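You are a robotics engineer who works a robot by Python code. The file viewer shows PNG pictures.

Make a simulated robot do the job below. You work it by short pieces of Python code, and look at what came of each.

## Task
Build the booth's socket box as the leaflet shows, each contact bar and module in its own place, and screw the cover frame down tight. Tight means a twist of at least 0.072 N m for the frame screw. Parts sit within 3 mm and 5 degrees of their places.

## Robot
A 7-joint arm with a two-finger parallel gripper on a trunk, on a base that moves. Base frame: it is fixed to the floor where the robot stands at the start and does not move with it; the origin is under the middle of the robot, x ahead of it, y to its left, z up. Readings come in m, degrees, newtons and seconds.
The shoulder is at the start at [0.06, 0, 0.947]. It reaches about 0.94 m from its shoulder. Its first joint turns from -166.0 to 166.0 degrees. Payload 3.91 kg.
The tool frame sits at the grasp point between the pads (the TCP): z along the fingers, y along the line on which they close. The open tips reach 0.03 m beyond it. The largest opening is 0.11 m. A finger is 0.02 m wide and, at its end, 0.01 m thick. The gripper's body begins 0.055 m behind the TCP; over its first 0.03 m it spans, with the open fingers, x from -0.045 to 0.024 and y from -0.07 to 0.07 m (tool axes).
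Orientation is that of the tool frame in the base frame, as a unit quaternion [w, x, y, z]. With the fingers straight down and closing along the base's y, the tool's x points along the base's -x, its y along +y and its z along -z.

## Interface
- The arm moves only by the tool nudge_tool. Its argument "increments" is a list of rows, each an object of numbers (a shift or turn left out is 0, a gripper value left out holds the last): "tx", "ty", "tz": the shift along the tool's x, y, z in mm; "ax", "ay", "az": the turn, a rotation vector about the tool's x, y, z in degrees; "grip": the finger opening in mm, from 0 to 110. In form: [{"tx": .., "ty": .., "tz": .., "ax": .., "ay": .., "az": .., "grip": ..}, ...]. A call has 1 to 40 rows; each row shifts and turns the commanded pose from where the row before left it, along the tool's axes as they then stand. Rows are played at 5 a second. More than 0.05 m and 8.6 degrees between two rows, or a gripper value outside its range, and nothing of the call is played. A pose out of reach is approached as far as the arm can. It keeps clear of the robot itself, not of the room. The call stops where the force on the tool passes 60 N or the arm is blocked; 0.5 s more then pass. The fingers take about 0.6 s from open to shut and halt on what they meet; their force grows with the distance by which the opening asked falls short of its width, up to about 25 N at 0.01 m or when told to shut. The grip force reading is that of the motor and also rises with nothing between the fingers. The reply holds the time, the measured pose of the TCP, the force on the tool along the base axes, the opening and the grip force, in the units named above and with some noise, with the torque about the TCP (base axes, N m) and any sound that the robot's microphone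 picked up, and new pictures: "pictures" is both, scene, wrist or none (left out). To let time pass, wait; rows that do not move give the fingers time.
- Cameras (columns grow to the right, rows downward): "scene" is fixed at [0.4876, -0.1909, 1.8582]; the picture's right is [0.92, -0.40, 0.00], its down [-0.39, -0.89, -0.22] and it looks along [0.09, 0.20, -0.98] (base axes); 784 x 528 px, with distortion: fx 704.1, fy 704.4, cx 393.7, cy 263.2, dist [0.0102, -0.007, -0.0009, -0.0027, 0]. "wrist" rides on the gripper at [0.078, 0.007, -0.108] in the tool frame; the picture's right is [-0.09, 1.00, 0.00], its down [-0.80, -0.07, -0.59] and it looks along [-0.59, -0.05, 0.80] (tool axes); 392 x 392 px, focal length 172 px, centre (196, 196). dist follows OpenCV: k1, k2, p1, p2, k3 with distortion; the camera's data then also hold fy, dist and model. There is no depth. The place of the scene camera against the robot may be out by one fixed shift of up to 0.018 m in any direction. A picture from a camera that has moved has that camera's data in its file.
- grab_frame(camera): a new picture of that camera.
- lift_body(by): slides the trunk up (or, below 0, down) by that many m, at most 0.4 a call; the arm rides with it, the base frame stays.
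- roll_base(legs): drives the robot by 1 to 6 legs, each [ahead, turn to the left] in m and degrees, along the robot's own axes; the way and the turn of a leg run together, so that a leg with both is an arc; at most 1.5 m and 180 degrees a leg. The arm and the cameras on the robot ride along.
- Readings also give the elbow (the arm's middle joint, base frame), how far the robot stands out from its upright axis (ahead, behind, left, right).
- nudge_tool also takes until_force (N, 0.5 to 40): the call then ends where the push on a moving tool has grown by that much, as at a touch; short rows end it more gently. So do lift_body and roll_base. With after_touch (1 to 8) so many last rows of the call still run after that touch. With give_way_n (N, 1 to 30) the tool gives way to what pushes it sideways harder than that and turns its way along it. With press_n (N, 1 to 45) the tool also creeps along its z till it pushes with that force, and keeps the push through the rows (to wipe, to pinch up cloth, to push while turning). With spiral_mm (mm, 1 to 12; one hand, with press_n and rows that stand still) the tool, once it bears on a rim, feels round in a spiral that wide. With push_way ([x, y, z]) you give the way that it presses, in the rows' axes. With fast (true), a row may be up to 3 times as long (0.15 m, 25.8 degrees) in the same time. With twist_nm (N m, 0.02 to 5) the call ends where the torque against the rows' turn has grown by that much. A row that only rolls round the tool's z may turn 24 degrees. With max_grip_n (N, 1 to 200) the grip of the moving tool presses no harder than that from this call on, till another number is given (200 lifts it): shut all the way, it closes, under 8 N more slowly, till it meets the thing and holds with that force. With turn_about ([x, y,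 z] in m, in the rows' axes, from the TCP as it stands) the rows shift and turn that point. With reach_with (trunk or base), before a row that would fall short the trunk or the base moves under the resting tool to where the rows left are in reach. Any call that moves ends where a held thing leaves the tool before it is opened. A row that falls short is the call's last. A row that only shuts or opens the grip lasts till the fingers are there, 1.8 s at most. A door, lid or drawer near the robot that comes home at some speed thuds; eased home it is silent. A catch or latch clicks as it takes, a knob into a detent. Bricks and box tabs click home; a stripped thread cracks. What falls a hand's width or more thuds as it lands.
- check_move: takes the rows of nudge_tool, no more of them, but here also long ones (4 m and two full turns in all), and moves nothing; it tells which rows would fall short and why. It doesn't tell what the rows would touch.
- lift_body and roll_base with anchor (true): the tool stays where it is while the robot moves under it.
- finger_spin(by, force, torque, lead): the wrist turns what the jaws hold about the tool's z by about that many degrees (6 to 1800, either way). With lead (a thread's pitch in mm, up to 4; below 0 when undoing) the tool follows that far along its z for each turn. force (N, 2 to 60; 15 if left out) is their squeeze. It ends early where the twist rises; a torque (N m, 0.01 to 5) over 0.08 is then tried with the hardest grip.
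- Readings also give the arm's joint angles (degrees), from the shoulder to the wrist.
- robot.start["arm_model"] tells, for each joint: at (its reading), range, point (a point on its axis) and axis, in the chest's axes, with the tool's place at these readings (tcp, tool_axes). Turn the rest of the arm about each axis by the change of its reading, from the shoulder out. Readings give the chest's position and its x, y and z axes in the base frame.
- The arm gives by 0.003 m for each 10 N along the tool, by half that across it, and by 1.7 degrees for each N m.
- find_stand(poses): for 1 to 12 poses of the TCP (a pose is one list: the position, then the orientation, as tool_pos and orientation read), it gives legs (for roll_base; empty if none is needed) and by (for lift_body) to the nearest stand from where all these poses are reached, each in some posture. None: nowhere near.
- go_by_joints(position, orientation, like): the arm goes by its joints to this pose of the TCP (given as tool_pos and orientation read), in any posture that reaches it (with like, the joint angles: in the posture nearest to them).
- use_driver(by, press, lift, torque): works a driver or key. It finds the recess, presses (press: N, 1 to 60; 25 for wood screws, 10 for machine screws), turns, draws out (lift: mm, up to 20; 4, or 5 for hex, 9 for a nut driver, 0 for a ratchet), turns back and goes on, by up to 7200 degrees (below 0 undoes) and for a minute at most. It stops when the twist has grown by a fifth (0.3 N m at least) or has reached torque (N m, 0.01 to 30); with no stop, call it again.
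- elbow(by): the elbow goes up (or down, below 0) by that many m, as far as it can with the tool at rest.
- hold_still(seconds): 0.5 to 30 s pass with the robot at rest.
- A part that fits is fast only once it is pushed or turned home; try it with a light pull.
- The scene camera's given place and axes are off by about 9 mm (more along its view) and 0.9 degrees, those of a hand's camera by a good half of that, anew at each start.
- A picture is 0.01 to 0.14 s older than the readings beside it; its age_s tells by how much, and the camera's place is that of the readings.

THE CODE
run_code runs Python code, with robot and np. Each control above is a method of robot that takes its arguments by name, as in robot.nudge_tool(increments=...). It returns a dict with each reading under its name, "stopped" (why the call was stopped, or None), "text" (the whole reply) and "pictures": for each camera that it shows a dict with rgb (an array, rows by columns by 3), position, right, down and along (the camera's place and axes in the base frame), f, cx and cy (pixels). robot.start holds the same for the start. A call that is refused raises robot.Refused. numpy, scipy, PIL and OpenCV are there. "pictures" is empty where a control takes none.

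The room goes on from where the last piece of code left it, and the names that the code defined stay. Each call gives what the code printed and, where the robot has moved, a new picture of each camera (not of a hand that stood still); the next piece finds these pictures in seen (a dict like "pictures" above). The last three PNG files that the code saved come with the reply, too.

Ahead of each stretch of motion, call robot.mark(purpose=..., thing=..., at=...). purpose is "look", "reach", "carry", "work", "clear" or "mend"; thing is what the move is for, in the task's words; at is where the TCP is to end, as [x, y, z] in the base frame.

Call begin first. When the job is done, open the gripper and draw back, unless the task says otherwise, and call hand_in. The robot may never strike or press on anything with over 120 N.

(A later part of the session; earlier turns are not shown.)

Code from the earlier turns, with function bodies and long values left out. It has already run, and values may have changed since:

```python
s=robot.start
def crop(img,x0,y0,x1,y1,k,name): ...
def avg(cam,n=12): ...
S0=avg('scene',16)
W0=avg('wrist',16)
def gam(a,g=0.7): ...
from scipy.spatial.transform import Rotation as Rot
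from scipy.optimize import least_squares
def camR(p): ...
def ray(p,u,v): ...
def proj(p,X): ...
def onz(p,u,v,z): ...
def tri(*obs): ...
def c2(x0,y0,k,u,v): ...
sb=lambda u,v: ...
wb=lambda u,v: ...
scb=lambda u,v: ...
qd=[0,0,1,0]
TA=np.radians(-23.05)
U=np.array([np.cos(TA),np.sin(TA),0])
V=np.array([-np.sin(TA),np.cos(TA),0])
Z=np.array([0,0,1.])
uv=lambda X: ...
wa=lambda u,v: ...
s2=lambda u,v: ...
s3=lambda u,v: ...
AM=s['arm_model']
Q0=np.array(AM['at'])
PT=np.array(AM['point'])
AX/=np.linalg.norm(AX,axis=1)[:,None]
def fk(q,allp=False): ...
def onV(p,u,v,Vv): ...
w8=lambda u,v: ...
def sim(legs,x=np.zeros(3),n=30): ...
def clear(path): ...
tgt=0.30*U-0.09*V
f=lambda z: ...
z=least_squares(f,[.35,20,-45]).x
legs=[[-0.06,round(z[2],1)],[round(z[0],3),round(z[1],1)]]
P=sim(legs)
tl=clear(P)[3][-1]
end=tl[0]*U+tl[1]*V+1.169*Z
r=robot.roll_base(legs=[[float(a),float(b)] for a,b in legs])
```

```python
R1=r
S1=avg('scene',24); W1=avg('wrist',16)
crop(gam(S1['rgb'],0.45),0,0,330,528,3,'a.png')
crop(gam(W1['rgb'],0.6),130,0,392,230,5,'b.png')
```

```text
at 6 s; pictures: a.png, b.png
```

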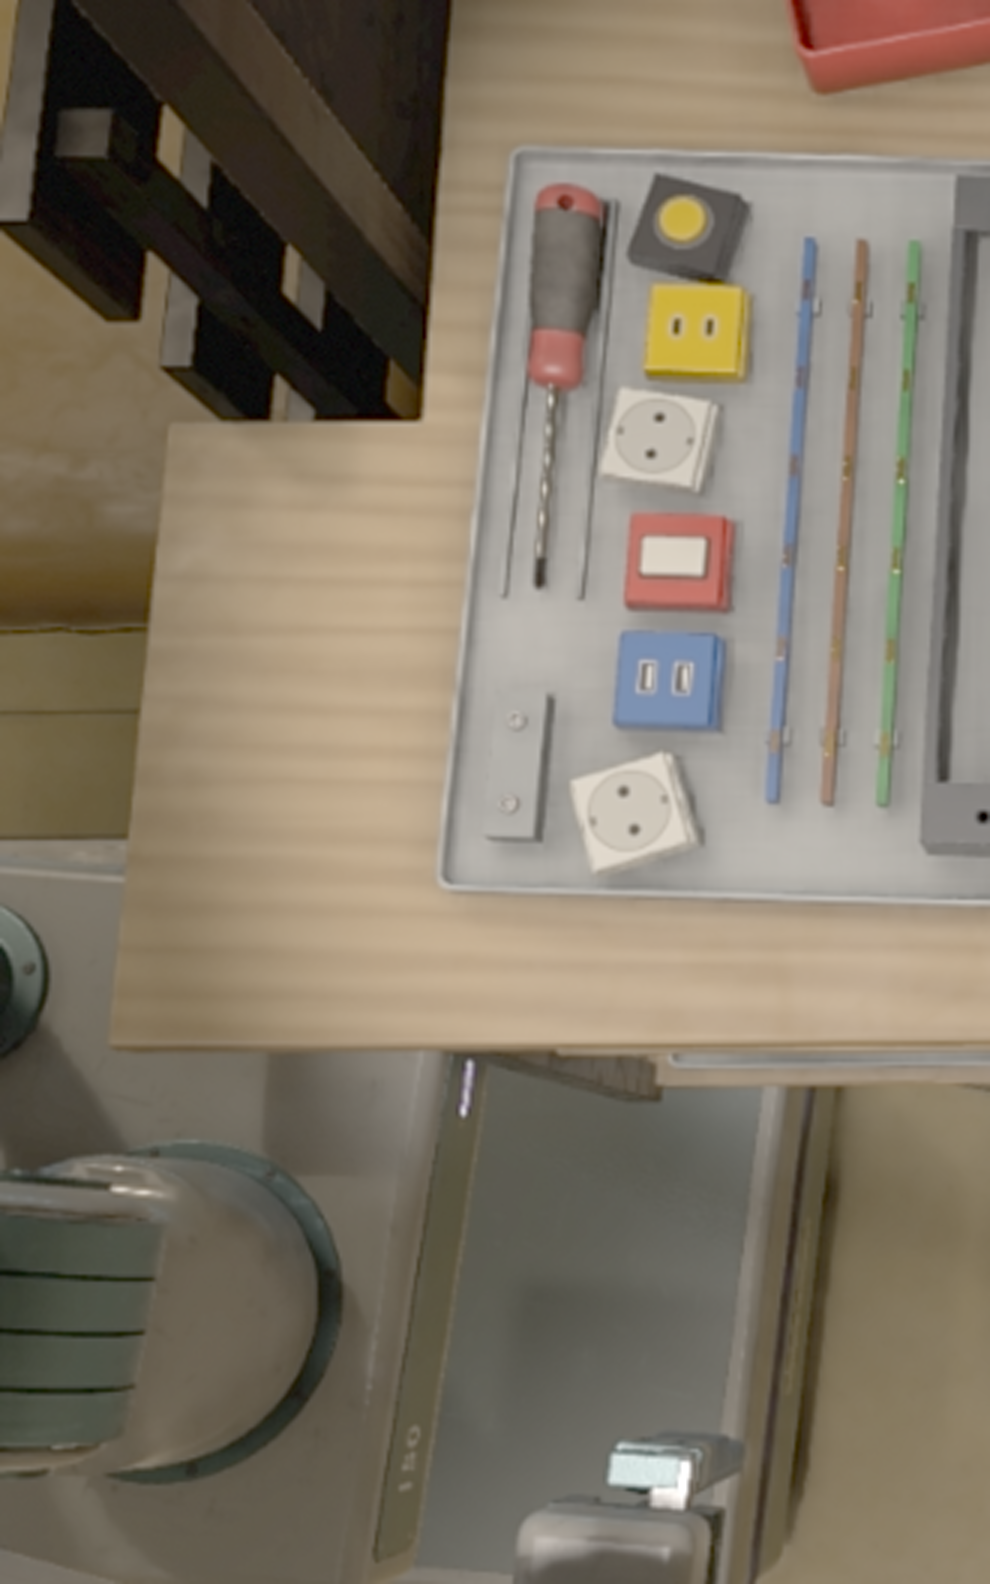

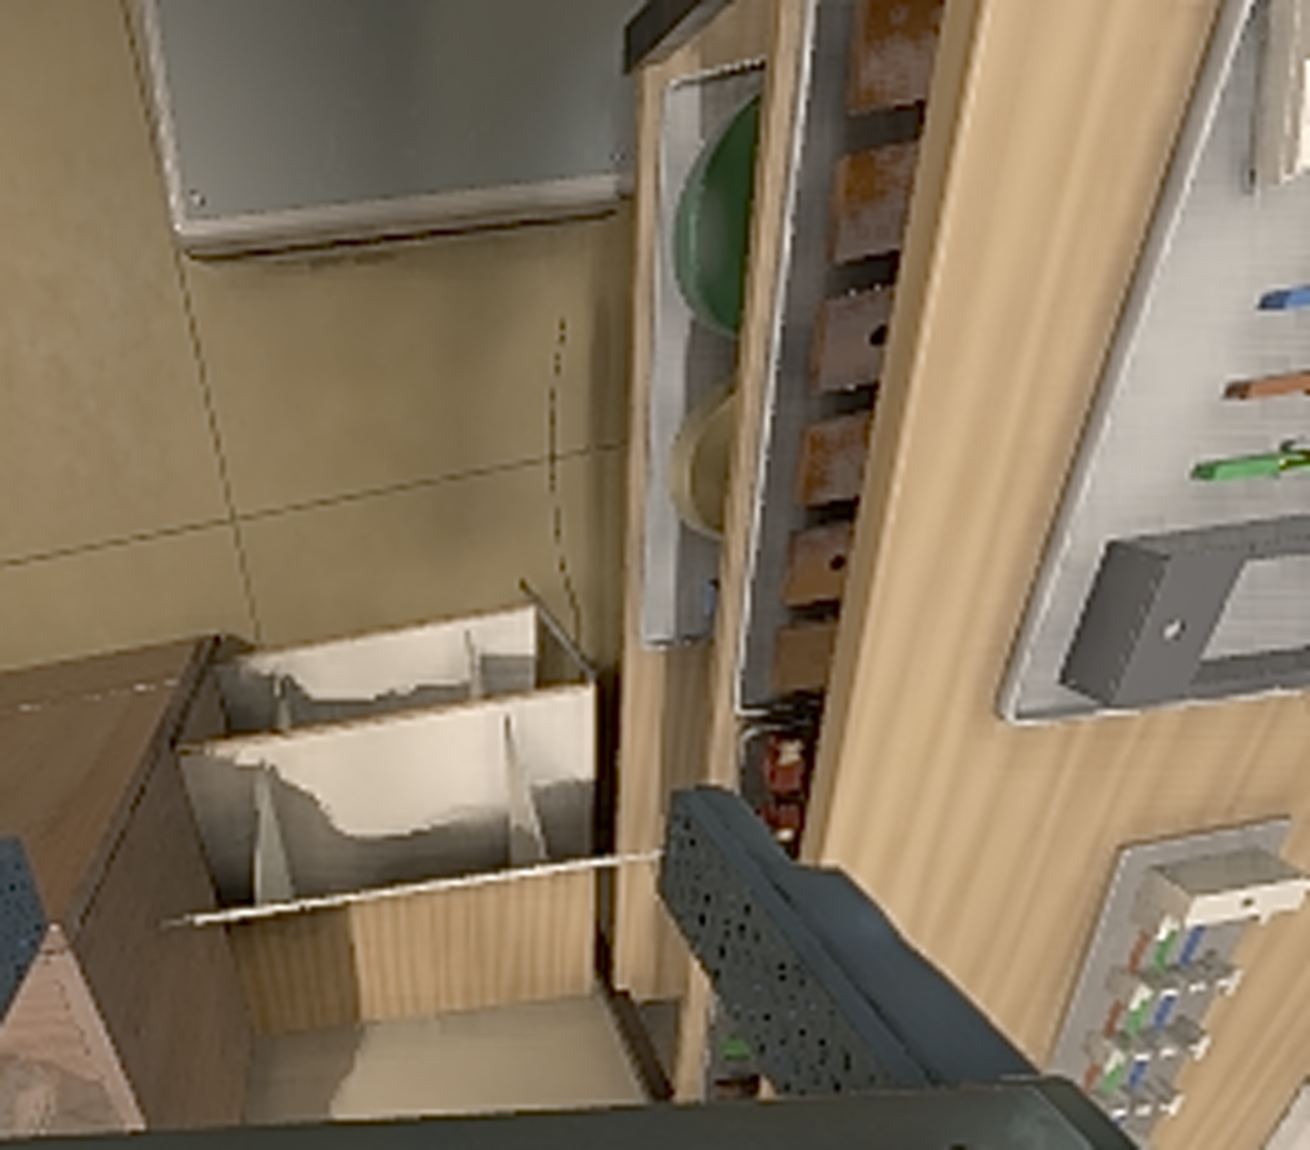

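```python
def inrob(X,r):
    x,y,h=r['robot x, y, heading']; h=np.radians(h); d=X[:2]-[x,y]
    return np.array([d@[np.cos(h),np.sin(h)],d@[-np.sin(h),np.cos(h)]])
a=np.concatenate([gam(S0['rgb'],.5)[255:400,0:130],gam(S1['rgb'],.5)[255:400,0:130]],1)
crop(a,0,0,260,145,6,'a.png')
for z in (0.9,.787,.6,.257):
    print(z,'S0',[inrob(onz(S0,*p,z),s) for p in [(0,296),(42,283.5)]],'S1',[inrob(onz(S1,*p,z),R1) for p in [(0,290),(41,293),(16,324),(0,302),(0,352),(114,433),(161,352),(138,520)]])
w5=lambda u,v:c2(130,0,5,u,v)
print([inrob(onz(W1,*w5(*p),.257),R1) for p in [(197,200),(620,162)]])
for k,(a,b) in {'panel foot':((660/3,1098/3),w5(627,72))}.items():
    X,e=tri((S1,*a),(W1,*b)); print(k,X,uv(X),e)
print(uv(onz(S1,37,349,.885)),uv(onz(S1,25,209,0)),uv(onz(S1,25,280,0)))
crop(gam(W1['rgb'],0.6),0,0,392,280,4,'b.png')
```

```text
0.9 S0 [array([0.059 , 0.1799]), array([0.1166, 0.1739])] S1 [array([0.0023, 0.2038]), array([0.0589, 0.2036]), array([0.0329, 0.1588]), array([0.0056, 0.1872]), array([0.0187, 0.1197]), array([0.188 , 0.0248]), array([0.2341, 0.1347]), array([ 0.2359, -0.0808])]
0.787 S0 [array([0.0086, 0.2237]), array([0.0731, 0.217 ])] S1 [array([-0.0628,  0.2203]), array([0.0004, 0.22  ]), array([-0.0286,  0.17  ]), array([-0.0592,  0.2018]), array([-0.0445,  0.1263]), array([0.1448, 0.0202]), array([0.1963, 0.1431]), array([ 0.1983, -0.0979])]
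0.6 S0 [array([-0.0747,  0.2963]), array([0.001 , 0.2883])] S1 [array([-0.1705,  0.2476]), array([-0.0963,  0.2473]), array([-0.1304,  0.1885]), array([-0.1663,  0.2259]), array([-0.149 ,  0.1372]), array([0.0732, 0.0126]), array([0.1338, 0.1569]), array([ 0.1362, -0.1261])]
0.257 S0 [array([-0.2275,  0.4293]), array([-0.1311,  0.4192])] S1 [array([-0.3681,  0.2977]), array([-0.2737,  0.2973]), array([-0.317 ,  0.2225]), array([-0.3628,  0.27  ]), array([-0.3408,  0.1571]), array([-0.0579, -0.0014]), array([0.0192, 0.1823]), array([ 0.0222, -0.1778])]
[array([ 0.2184, -0.1738]), array([0.2253, 0.1958])]
panel foot [0.213  0.0497 0.4356] [0.1765 0.1291 0.4356] [np.float64(0.5), np.float64(0.5)]
[0.0354 0.1186 0.885 ] [-0.4798  0.5958  0.    ] [-0.4591  0.3974  0.    ]
at 6 s; pictures: a.png, b.png
```

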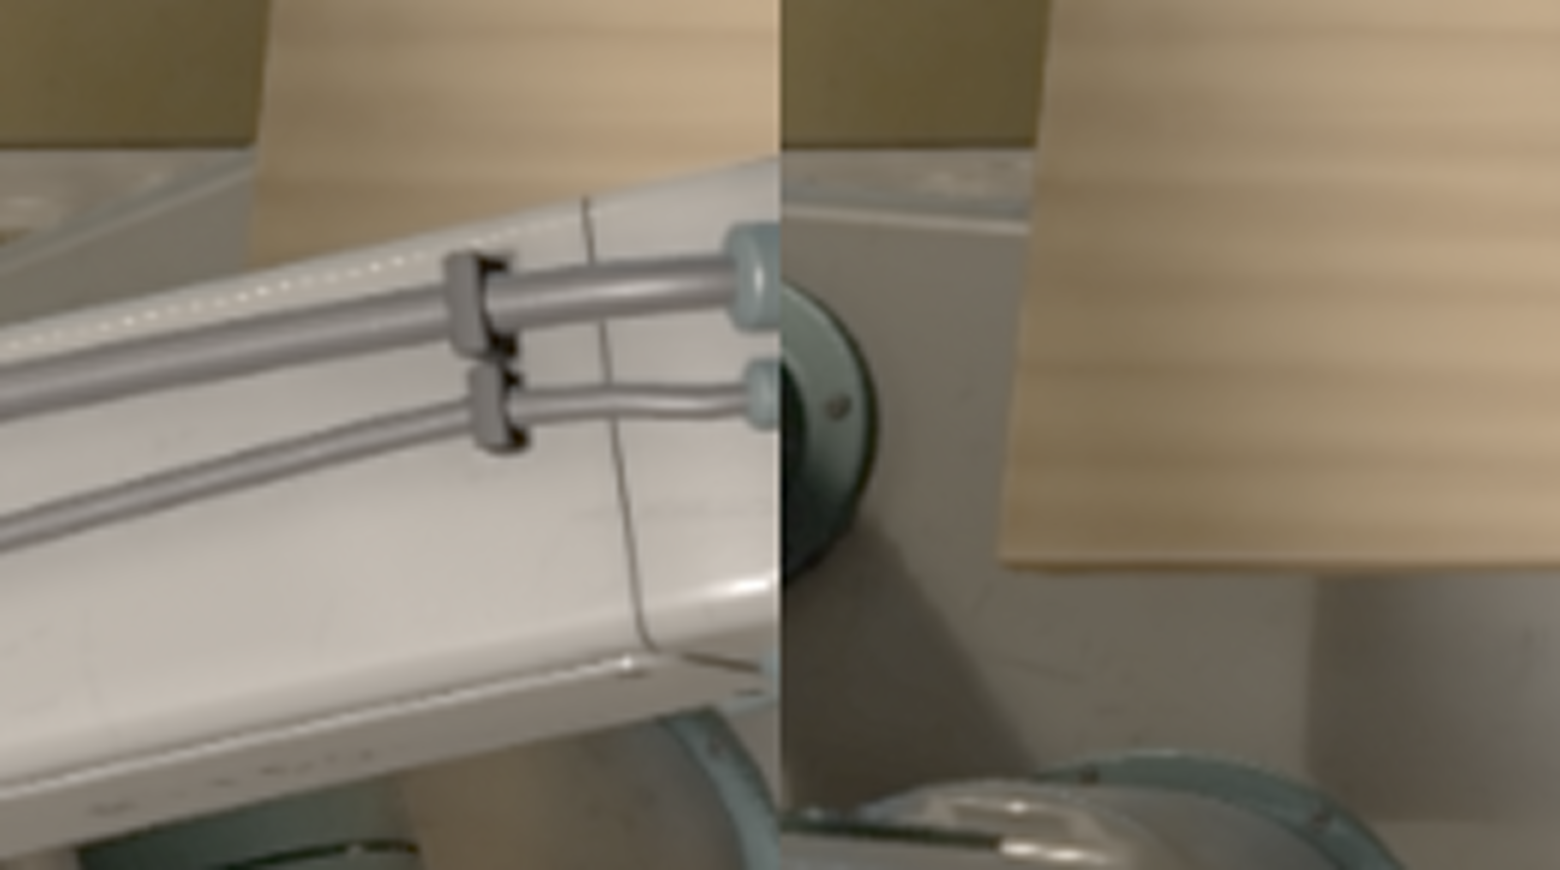

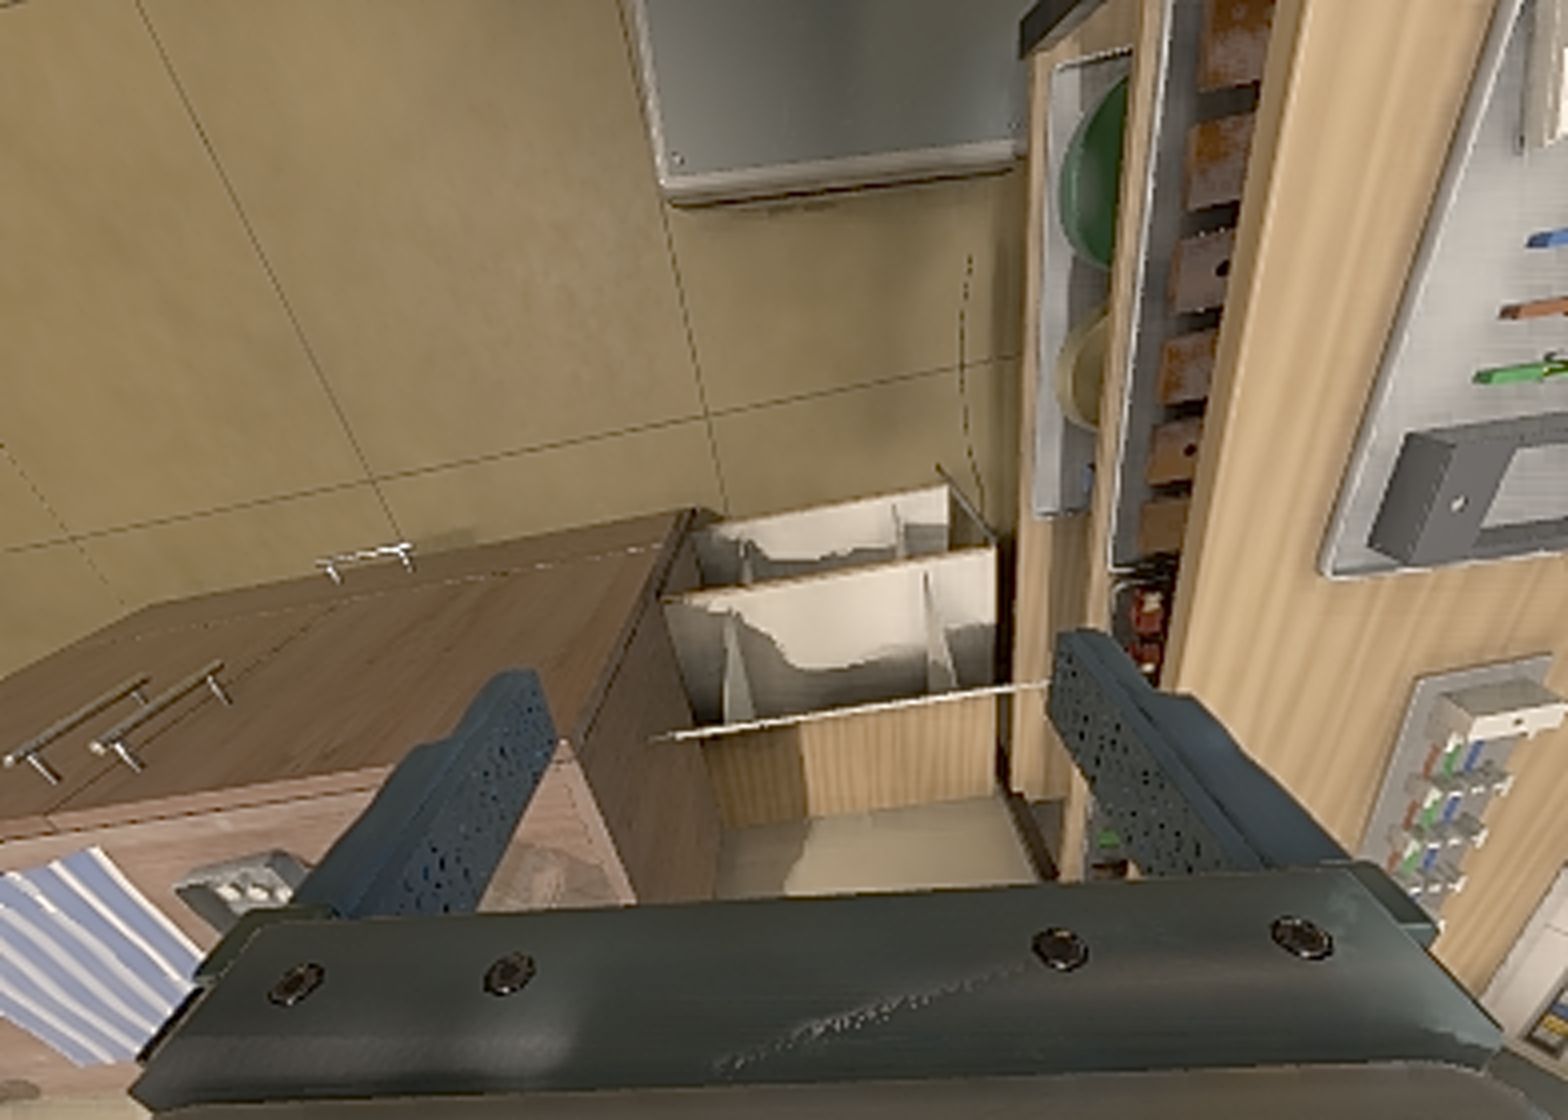

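```python
for k,(a,b) in {'handle':(wa(117,215),wa(409,547)),'topcorner':(wa(105,475),wa(562,738)),'doorfoot':(wa(485,367),wa(695,508))}.items():
    X,e=tri((W0,*a),(W1,*b)); print(k,uv(X),e)
def rect(x0,x1,y0,y1,n=14):
    return np.array([[x,y] for x in np.linspace(x0,x1,n) for y in (y0,y1)]+[[x,y] for y in np.linspace(y0,y1,n) for x in (x0,x1)])
TR=rect(-.2,.168,-.115,.22); BS=np.r_[rect(-.25,.25,-.205,.205),rect(-.1,.1,-.258,.258,4)]
def dq(P,u0,v0): return np.hypot(np.maximum(u0-P[:,0],0),np.maximum(v0-P[:,1],0)).min()
def clr(path):
    o=[]
    for x,y,h in path:
        R=np.array([[np.cos(h),-np.sin(h)],[np.sin(h),np.cos(h)]]); T=lambda p:np.atleast_2d(p)@R.T+[x,y]
        B=T(BS)
        o.append([dq(T(TR),.158,.117),dq(T([-.08,.168]),.035,.117)-.04,dq(T([.06,0]),.035,.117)-.08,.592-B[:,0].max(),dq(B*[1,-1],.55,.27)])
    return np.array(o)
c=np.array(R1['chest position']); x0=np.array([c@U,c@V,np.radians(-27.46)-TA]); print(x0,clr([x0]))
from scipy.optimize import minimize
goal=np.array([.292,-.115,np.radians(88)])
def L(z): return [[z[0],0],[z[1],z[2]*100],[z[3],z[4]*100],[z[5],z[6]*100]]
def cost(z):
    P=sim(L(z),x0,12); C=clr(P[12:])
    return 3000*np.sum(((P[-1]-goal)*[1,1,.3])**2)+3000*np.sum(np.maximum(np.array([.04,.04,.04,.028,.04])-C.min(0),0)**2)+np.abs(z[[0,1,3,5]]).sum()+.3*np.abs(z[[2,4,6]]).sum()
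o=minimize(cost,[-.17,-.02,-.55,.15,.1,.55,1.35],method='Powell'); o=minimize(cost,o.x,method='Nelder-Mead',options=dict(maxfev=1500))
P=sim(L(o.x),x0,12); print(np.array(L(o.x)),P[::6],clr(P[12:]).min(0))
```

```text
handle [ 0.5272 -0.7359  0.1792] [np.float64(5.7), np.float64(5.7)]
topcorner [ 0.5713 -0.3338  0.7816] [np.float64(1.6), np.float64(1.6)]
doorfoot [ 0.5295 -0.2632  0.266 ] [np.float64(0.4), np.float64(0.4)]
[-0.0298 -0.0042 -0.077 ] [[0.0034 0.0917 0.0459 0.3568 0.3489]]
[[ -0.2036   0.    ]
 [  0.0873 -60.0526]
 [  0.2196  12.7666]
 [  0.4558 139.4296]] [[-0.0298 -0.0042 -0.077 ]
 [-0.1313  0.0036 -0.077 ]
 [-0.2328  0.0114 -0.077 ]
 [-0.1921 -0.0029 -0.601 ]
 [-0.1641 -0.0357 -1.1251]
 [-0.1113 -0.1319 -1.0137]
 [-0.0482 -0.2217 -0.9023]
 [ 0.1571 -0.2838  0.3145]
 [ 0.2865 -0.1128  1.5312]] [0.0568 0.0398 0.0899 0.029  0.0342]
at 6 s; pictures: none, as the robot has not moved
```

```python
def mark(p,t,X): robot.mark(purpose=p,thing=t,at=[round(float(x),4) for x in X])
mark('reach','contact bar',.36*U+.31*V+1.169*Z)
r=robot.roll_base(legs=[[-0.205,0.],[0.087,-60.],[0.21,12.]]); print(r['text'])
def st(r):
    c=np.array(r['chest position']); a=r['chest axes']; return np.array([c@U,c@V,np.arctan2(a[0][1],a[0][0])-TA])
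print(st(r))
```

```text
t: 12.0
tool_pos: [-0.1153, -0.5852, 1.1679]
orientation: [0.0, 0.618, 0.787, 0.0]
ft_force: [-0.2, 0.2, -0.6]
wrist_torque: [-0.01, 0.01, -0.03]
gripper_width: 0.11
grip_force: 0.1
joint angles: [1.4, -5.2, -9.3, 94.0, -0.8, 91.1, -10.7]
elbow: [-0.1319, -0.2392, 1.3285]
trunk travel left (down, up): [-0.392, 0.218]
robot x, y, heading: [-0.1446, -0.1749, -76.3]
stands out: [0.451, 0.25, 0.258, 0.258]
chest position: [-0.1431, -0.1731, 0.9462]
chest axes: [[0.2378, -0.9713, 0.0], [0.9713, 0.2378, 0.0], [0.0, 0.0001, 1.0]]
stops so far: 1
[-0.0639 -0.2153 -0.9284]
at 12 s; pictures: scene, wrist
```

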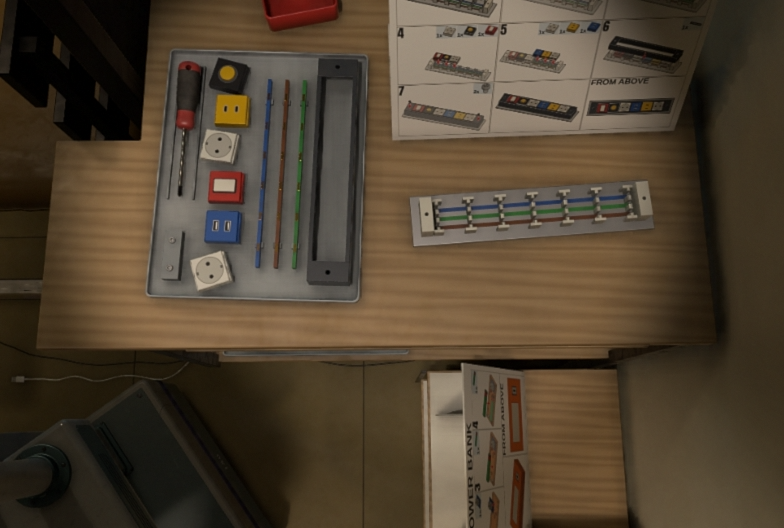

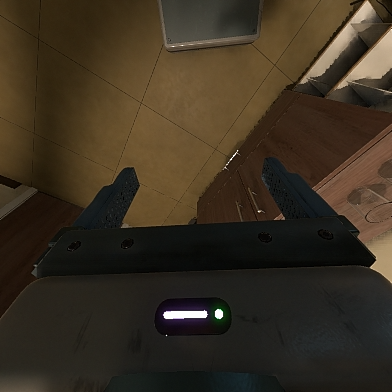

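```python
R2=r
S2=avg('scene',32); W2=avg('wrist',8)
X,e=tri((W1,*wa(409,547)),(W2,238,152)); print('handle',uv(X),e)
X,e=tri((W1,*wa(695,508)),(W2,298,93)); print('doorfoot',uv(X),e)
x0=st(r); goal=np.array([.292,-.092,np.radians(89)])
def L(z): return [[z[0],0],[z[1],z[2]*100],[z[3],z[4]*100]]
def cost(z):
    P=sim(L(z),x0,16); C=clr(P)
    return 3000*np.sum(((P[-1]-goal)*[1,1,.3])**2)+6000*np.sum(np.maximum(np.array([.035,.04,.04,.03,.035])-C.min(0),0)**2)+np.abs(z[[0,1,3]]).sum()+.3*np.abs(z[[2,4]]).sum()
o=minimize(cost,[0.01,.45,1.37,.04,.04],method='Nelder-Mead',options=dict(maxfev=1200))
P=sim(L(o.x),x0,16); print(np.array(L(o.x)),P[::8],clr(P).min(0))
crop(gam(W2['rgb'],0.6),130,0,392,230,4,'b.png')
```

```text
handle [ 0.5416 -0.744   0.1832] [np.float64(11.0), np.float64(11.0)]
doorfoot [ 0.5776 -0.2978  0.1881] [np.float64(35.8), np.float64(35.8)]
[[  0.0105   0.    ]
 [  0.4591 139.2046]
 [  0.0322   2.8842]] [[-0.0639 -0.2153 -0.9284]
 [-0.0608 -0.2195 -0.9284]
 [-0.0576 -0.2237 -0.9284]
 [ 0.1473 -0.2918  0.2864]
 [ 0.2825 -0.1235  1.5012]
 [ 0.2834 -0.1075  1.5264]
 [ 0.2839 -0.0914  1.5515]] [0.0382 0.1281 0.0684 0.0318 0.0291]
at 12 s; pictures: b.png
```

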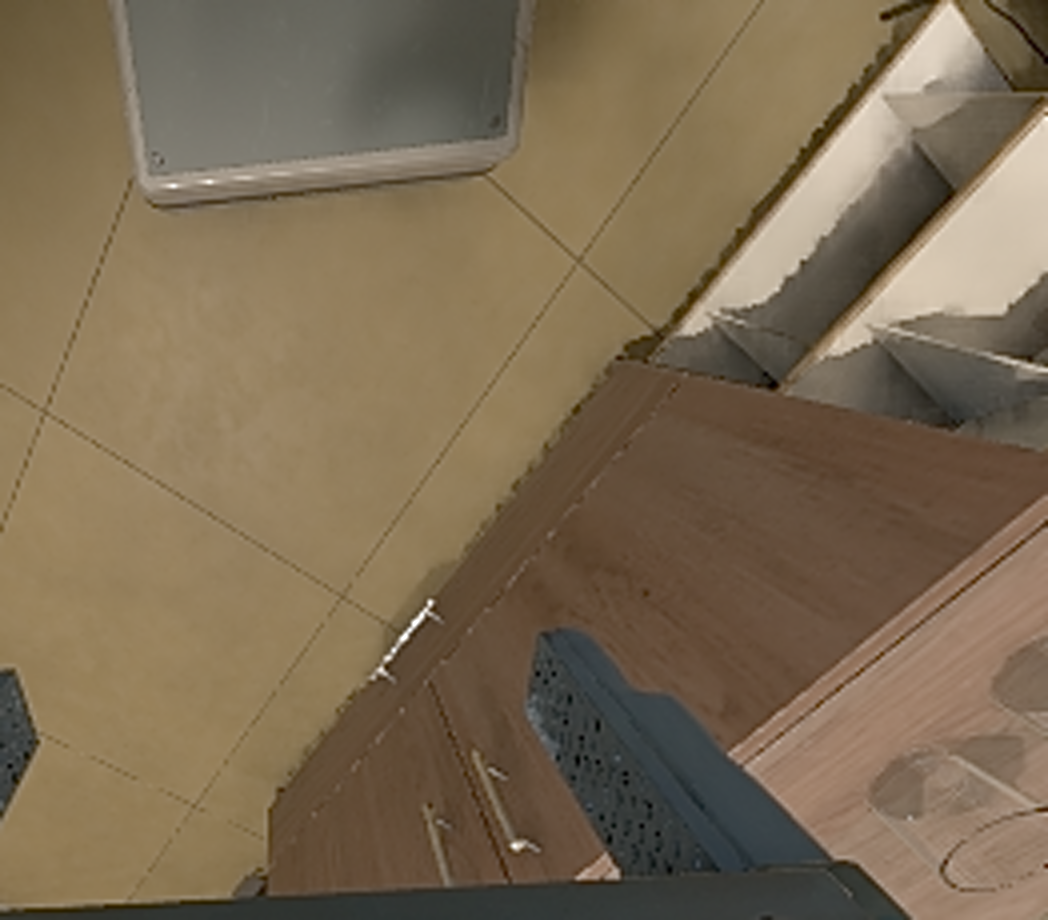

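```python
mark('reach','contact bar',.36*U+.31*V+1.169*Z)
r=robot.roll_base(legs=[[0.012,0.],[0.463,139.2],[0.025,2.9]]); print(r['text']); print(st(r),clr([st(r)]))
```

```text
t: 19.4
tool_pos: [0.4862, 0.11, 1.167]
orientation: [0.0, -0.519, 0.855, 0.0]
ft_force: [-0.1, 0.5, -0.4]
wrist_torque: [0.0, 0.01, 0.0]
gripper_width: 0.11
grip_force: 0.0
joint angles: [1.4, -5.1, -9.3, 94.0, -0.8, 91.0, -10.7]
elbow: [0.2702, -0.1624, 1.3275]
trunk travel left (down, up): [-0.392, 0.218]
robot x, y, heading: [0.2381, -0.2189, 62.4]
stands out: [0.452, 0.25, 0.258, 0.258]
chest position: [0.2349, -0.2167, 0.947]
chest axes: [[0.4611, 0.8874, 0.0], [-0.8874, 0.4611, 0.0], [0.0, 0.0, 1.0]]
stops so far: 1
cut short: leg 2
[ 0.301  -0.1074  1.4939] [[0.0456 0.2513 0.0846 0.0261 0.043 ]]
at 19 s; pictures: scene, wrist
```

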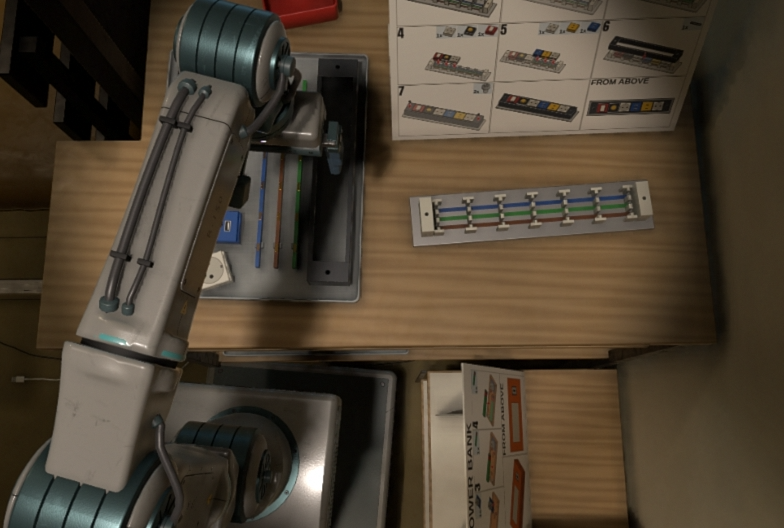

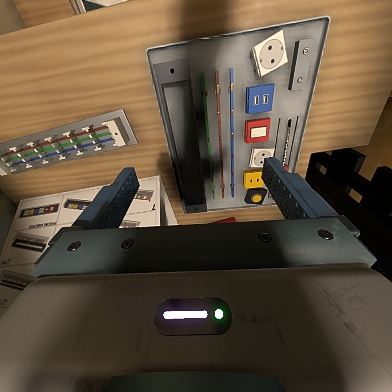

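```python
def avg(cam,n=12):
    ps=[robot.grab_frame(camera=cam)['pictures'][cam] for _ in range(n)]
    p=dict(ps[-1]); p['rgb']=np.mean([q['rgb'].astype(np.float32) for q in ps],0)
    for k in ('position','right','down','along'): p[k]=np.mean([q[k] for q in ps],0)
    p['sd']=np.std([q['position'] for q in ps],0),np.std([q['along'] for q in ps],0)
    return p
R3=r; W3=avg('wrist',16); S3=avg('scene',8); print(W3['sd'],W3['position'],W0['position'])
mark('look','leaflet',np.array(r['tool_pos'])+0.2*Z)
r=robot.lift_body(by=0.2); print(r['text'])
R4=r; W4=avg('wrist',16); print(W4['sd'],W4['position'])
crop(gam(W4['rgb'],0.7),0,100,200,270,6,'a.png')
crop(gam(W3['rgb'],0.7),0,0,392,260,4,'b.png')
```

```text
(array([0., 0., 0.]), array([0., 0., 0.])) [0.4441 0.0444 1.2759] [ 0.3283 -0.064   1.277 ]
t: 22.4
tool_pos: [0.4854, 0.1102, 1.3668]
orientation: [0.0, -0.519, 0.855, 0.0]
ft_force: [-0.2, 0.4, 0.6]
wrist_torque: [-0.01, 0.04, 0.0]
gripper_width: 0.11
grip_force: 0.0
joint angles: [1.7, -5.1, -9.0, 94.2, -0.8, 90.9, -10.7]
elbow: [0.2692, -0.1646, 1.5294]
trunk travel left (down, up): [-0.592, 0.018]
robot x, y, heading: [0.2381, -0.2189, 62.4]
stands out: [0.451, 0.25, 0.258, 0.258]
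chest position: [0.2352, -0.2179, 1.1463]
chest axes: [[0.461, 0.8874, 0.0], [-0.8874, 0.461, -0.0001], [-0.0001, 0.0, 1.0]]
stops so far: 1
(array([0., 0., 0.]), array([0., 0., 0.])) [0.4446 0.0437 1.475 ]
at 22 s; pictures: scene, wrist, a.png, b.png
```

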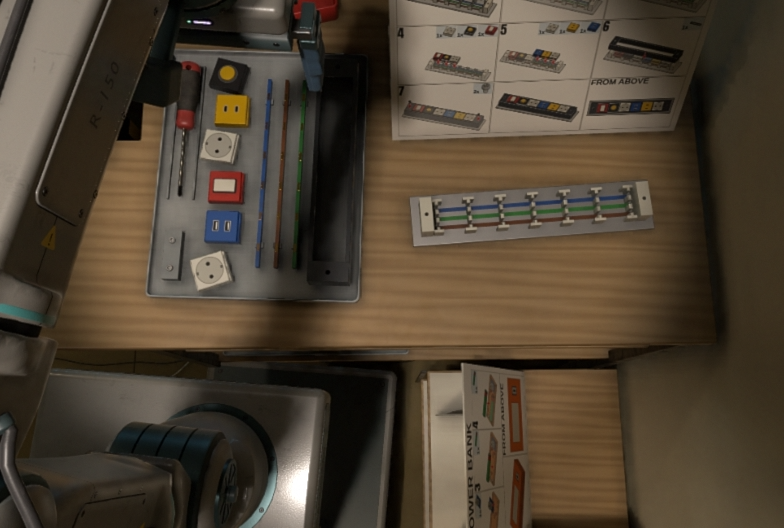

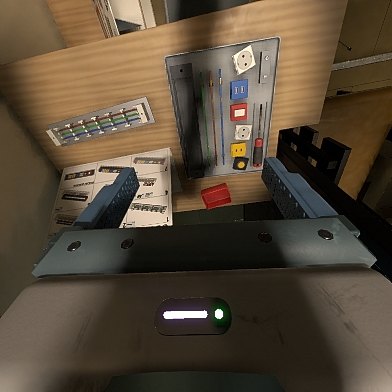

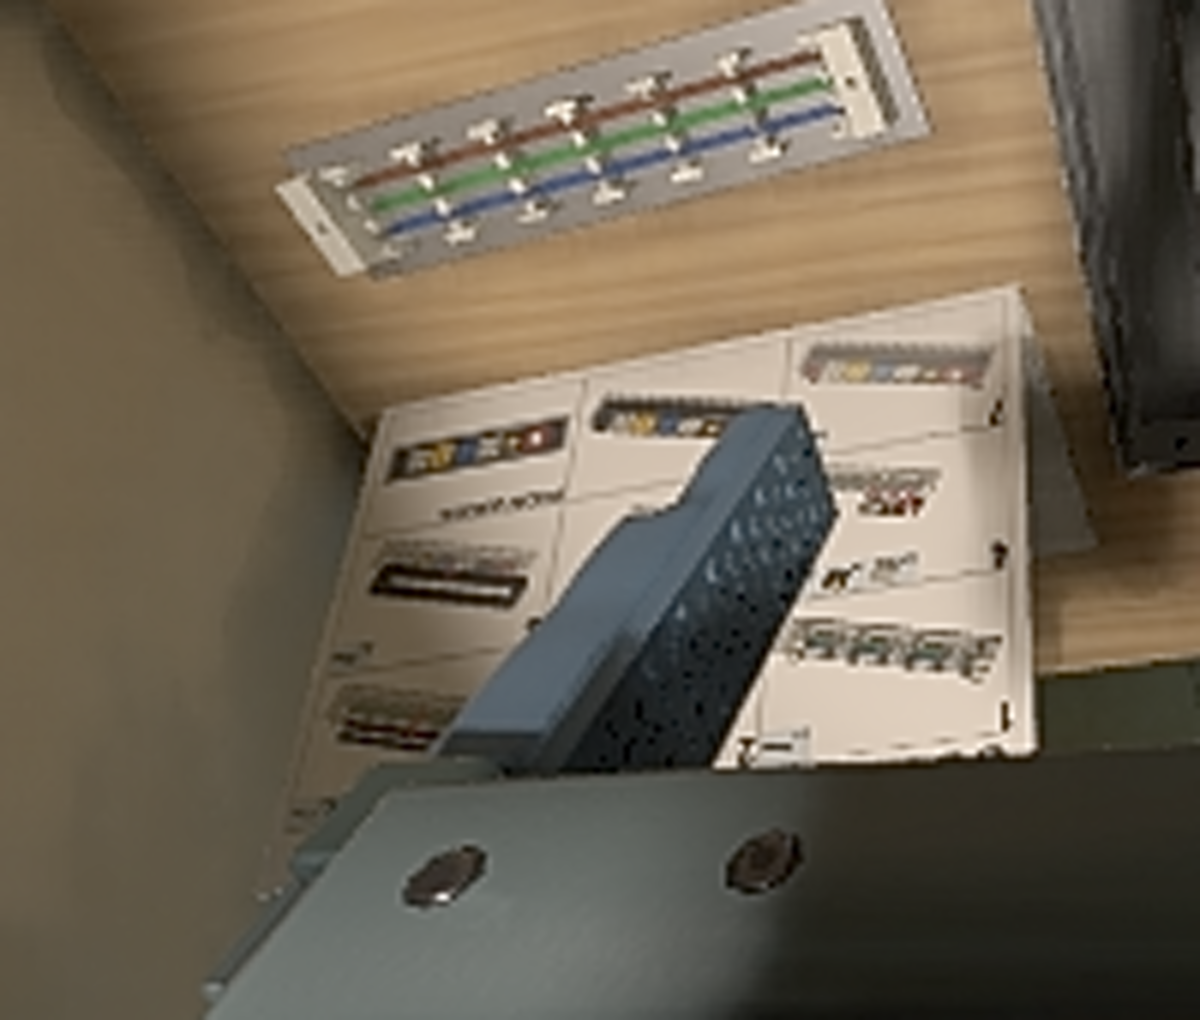

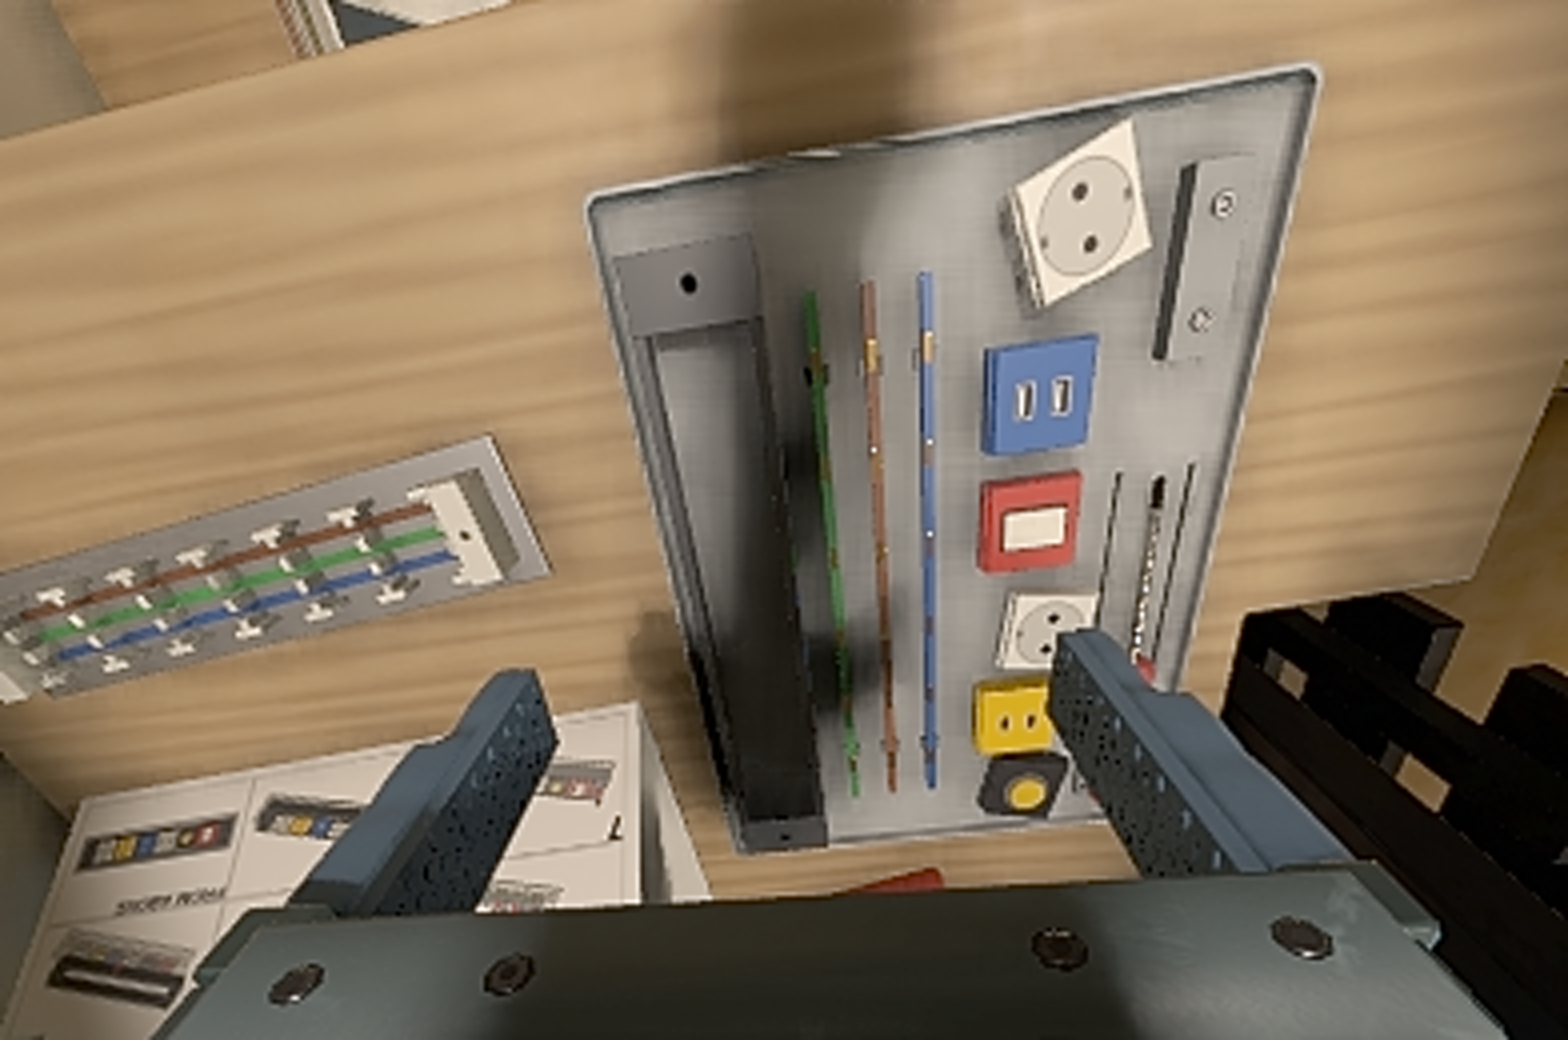

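```python
for k,(a,b) in {'row12':(c2(380,0,4,70,108),c2(0,100,6,1010,570)),'bl':(c2(380,0,4,50,560),c2(0,100,6,1018,287)),'br':(c2(380,0,4,1175,522),c2(0,100,6,383,408))}.items():
    X,e=tri((S2,*a),(W4,*b)); print(k,uv(X),e)
def q2R(q): return Rot.from_quat([q[1],q[2],q[3],q[0]]).as_matrix()
def R2q(R): q=Rot.from_matrix(R).as_quat(); return [float(q[3]),float(q[0]),float(q[1]),float(q[2])]
LOG=[(s,W0),(R1,W1),(R2,W2),(R3,W3),(R4,W4)]
def fitmount():
    global MR,MP
    Rs=[q2R(r['orientation']).T@camR(w).T for r,w in LOG]
    MR=Rot.from_matrix(Rs).mean().as_matrix()
    ps=np.array([(camR(w).T@MR.T).T@(w['position']-np.array(r['tool_pos'])) for r,w in LOG]); MP=ps.mean(0); return ps.std(0)
print(fitmount(),MP,MR.T)
def toolpose(w=None):
    if w is None: w=robot.grab_frame(camera='wrist')['pictures']['wrist']
    R=Rot.from_matrix(camR(w).T@MR.T).as_matrix(); return w['position']-R@MP,R
def Rdown(psi,tilt=0):
    # psi: base azimuth (deg) of -tool x ; tilt: fingers swing toward that azimuth
    return Rot.from_euler('z',psi,degrees=True).as_matrix()@Rot.from_euler('y',-tilt,degrees=True).as_matrix()@np.diag([-1.,1,-1])
def P3(u,v,z): return u*U+v*V+z*Z
from scipy.spatial.transform import Slerp
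def torows(p,R,poses):
    rows=[]
    for q in poses:
        d=R.T@(q[0]-p)*1000; a=Rot.from_matrix(R.T@q[1]).as_rotvec(degrees=True)
        row=dict(zip(('tx','ty','tz','ax','ay','az'),[round(float(x),4) for x in (*d,*a)]))
        if len(q)>2 and q[2] is not None: row['grip']=float(q[2])
        rows.append(row); p,R=q[0],q[1]
    return rows
def spline(p,R,wps,step=0.035,astep=7.5,blend=0.03):
    # wps: [(pos,R)], rounded corners, eased ends
    Ps=np.array([p]+[w[0] for w in wps]); Rs=Rot.from_matrix([R]+[w[1] for w in wps])
    seg=np.maximum(np.maximum(np.linalg.norm(np.diff(Ps,axis=0),axis=1)/step,np.degrees((Rs[:-1].inv()*Rs[1:]).magnitude())/astep),1e-6)
    T=np.r_[0,np.cumsum(seg)]; tot=T[-1]
    n=1
    while True:
        v=np.minimum(1,np.minimum(np.arange(n)+1,n-np.arange(n))/2.5)
        if v.sum()>=tot: break
        n+=1
    ts=np.minimum(np.cumsum(v)/v.sum()*tot,tot); sl=Slerp(T,Rs); out=[]
    for t in ts:
        w=min(blend/step,t,tot-t); tt=np.clip(np.linspace(t-w,t+w,7),0,tot)
        out.append([np.array([np.interp(tt,T,Ps[:,k]).mean() for k in range(3)]),sl(tt).mean().as_matrix(),None])
    return out
CMD=list(toolpose()); print(CMD)
LK=(P3(.56,.385,1.215),Rdown(55,25))
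ps=spline(*CMD,[LK]); rows=torows(*CMD,ps); print(len(rows)); print(robot.check_move(increments=rows)['text'])
cam=dict(W4); cam['position']=LK[0]+LK[1]@MP; cam['right'],cam['down'],cam['along']=(LK[1]@MR).T
print(uv(cam['position']),proj(cam,[P3(.53,.5,1.14),P3(.94,.5,1.14),P3(.53,.42,.885),P3(.94,.42,.885),P3(.74,.49,1.09)]))
```

```text
row12 [0.5327 0.5162 1.0329] [np.float64(0.0), np.float64(0.0)]
bl [0.5242 0.4228 0.8773] [np.float64(2.2), np.float64(2.2)]
br [0.9416 0.4314 0.8838] [np.float64(2.0), np.float64(2.0)]
[0.0003 0.0011 0.0005] [ 0.0776  0.0067 -0.1082] [[-0.0877  0.9961 -0.0002]
 [-0.8016 -0.0707 -0.5936]
 [-0.5913 -0.0519  0.8048]]
[array([0.4863, 0.1095, 1.3668]), array([[-0.4604, -0.8877,  0.0006],
       [-0.8877,  0.4604,  0.0001],
       [-0.0004, -0.0005, -1.    ]])]
9
every row is in reach
[0.5294 0.2728 1.2803] [[234.8156 182.4475]
 [ 34.4246 219.3309]
 [210.4795  42.9991]
 [ 42.4529 107.3912]
 [118.027  178.1784]]
at 22 s; pictures: scene, wrist
```

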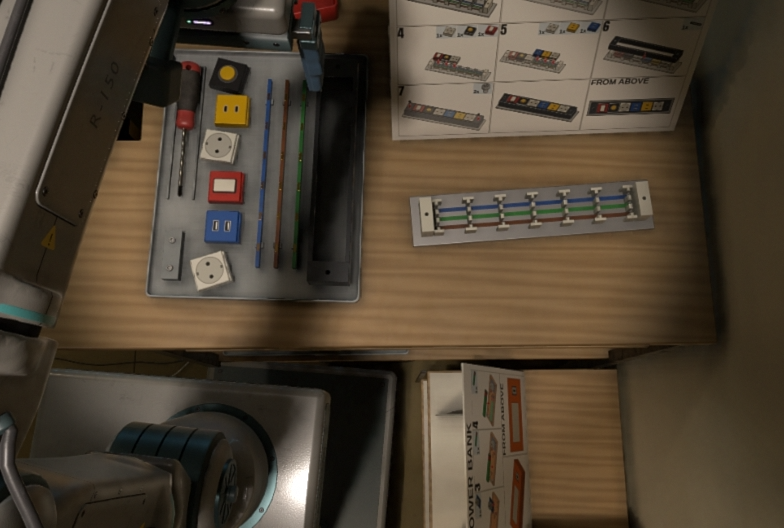

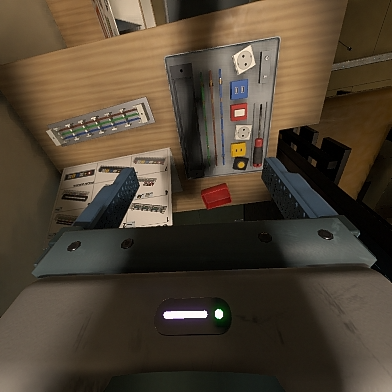

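```python
LK=(P3(.585,.46,1.20),Rdown(55,30))
cam['position']=LK[0]+LK[1]@MP; cam['right'],cam['down'],cam['along']=(LK[1]@MR).T
print(uv(cam['position']),proj(cam,[P3(.53,.56,1.105),P3(.8,.56,1.105),P3(.94,.56,1.105),P3(.53,.42,.885),P3(.94,.42,.885)]))
WS={'W0':W0,'W1':W1,'W3':W3,'W4':W4}
def brief(r):
    w=robot.grab_frame(camera='wrist')['pictures']['wrist']; LOG.append((r,{k:v for k,v in w.items() if k!='rgb'})); p,R=toolpose(w)
    ex=[l for l in r['text'].split('\n') if l.split(':')[0] not in ('t','tool_pos','orientation','ft_force','wrist_torque','gripper_width','grip_force','joint angles','elbow','trunk travel left (down, up)','robot x, y, heading','stands out','chest position','chest axes','stops so far')]
    print('t',r['t'],'uvz',uv(p),'err mm',np.round(1000*uv(p-CMD[0]),2),'deg',np.round(Rot.from_matrix(CMD[1].T@R).as_rotvec(degrees=True),2),'F',r['ft_force'],'T',r['wrist_torque'],'w',r['gripper_width'],r['grip_force'],'q',r['joint angles'],'chest',r['chest position'][2],ex)
def play(ps,**kw):
    global CMD
    r=robot.nudge_tool(increments=torows(*CMD,ps),**kw)
    CMD=[ps[-1][0].copy(),ps[-1][1].copy()]
    if r['stopped'] or kw.get('press_n') or kw.get('give_way_n'): CMD=list(toolpose())
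    brief(r); return r
def go(wps,grip=None,gat=0,step=0.04,blend=0.03,**kw):
    ps=spline(*CMD,wps,step=step,blend=blend)
    if grip is not None: ps[min(gat,len(ps)-1)][2]=grip
    return play(ps,**kw)
mark('look','leaflet',LK[0])
r=go([LK],grip=20)
W5=WS['W5']=avg('wrist',16)
crop(gam(W5['rgb'],0.8)[::-1,::-1],100,152,392,392,5,'a.png')
```

```text
[0.5533 0.3427 1.2549] [[249.386  154.6856]
 [ 95.6369 185.8196]
 [ 38.6604 197.3573]
 [218.568  -58.3959]
 [ -6.4965  56.9215]]
t 25.0 uvz [0.5846 0.4607 1.1992] err mm [-0.43  0.68 -0.84] deg [-0.06  0.11 -0.13] F [-0.5, 0.9, -0.5] T [-0.01, 0.0, -0.04] w 0.0198 0.0 q [16.8, 18.3, -13.9, 98.1, 24.3, 38.3, -37.2] chest 1.1464 ["joints allow a turn about the tool's z of: [230.0, -200.0]"]
at 25 s; pictures: scene, wrist, a.png
```

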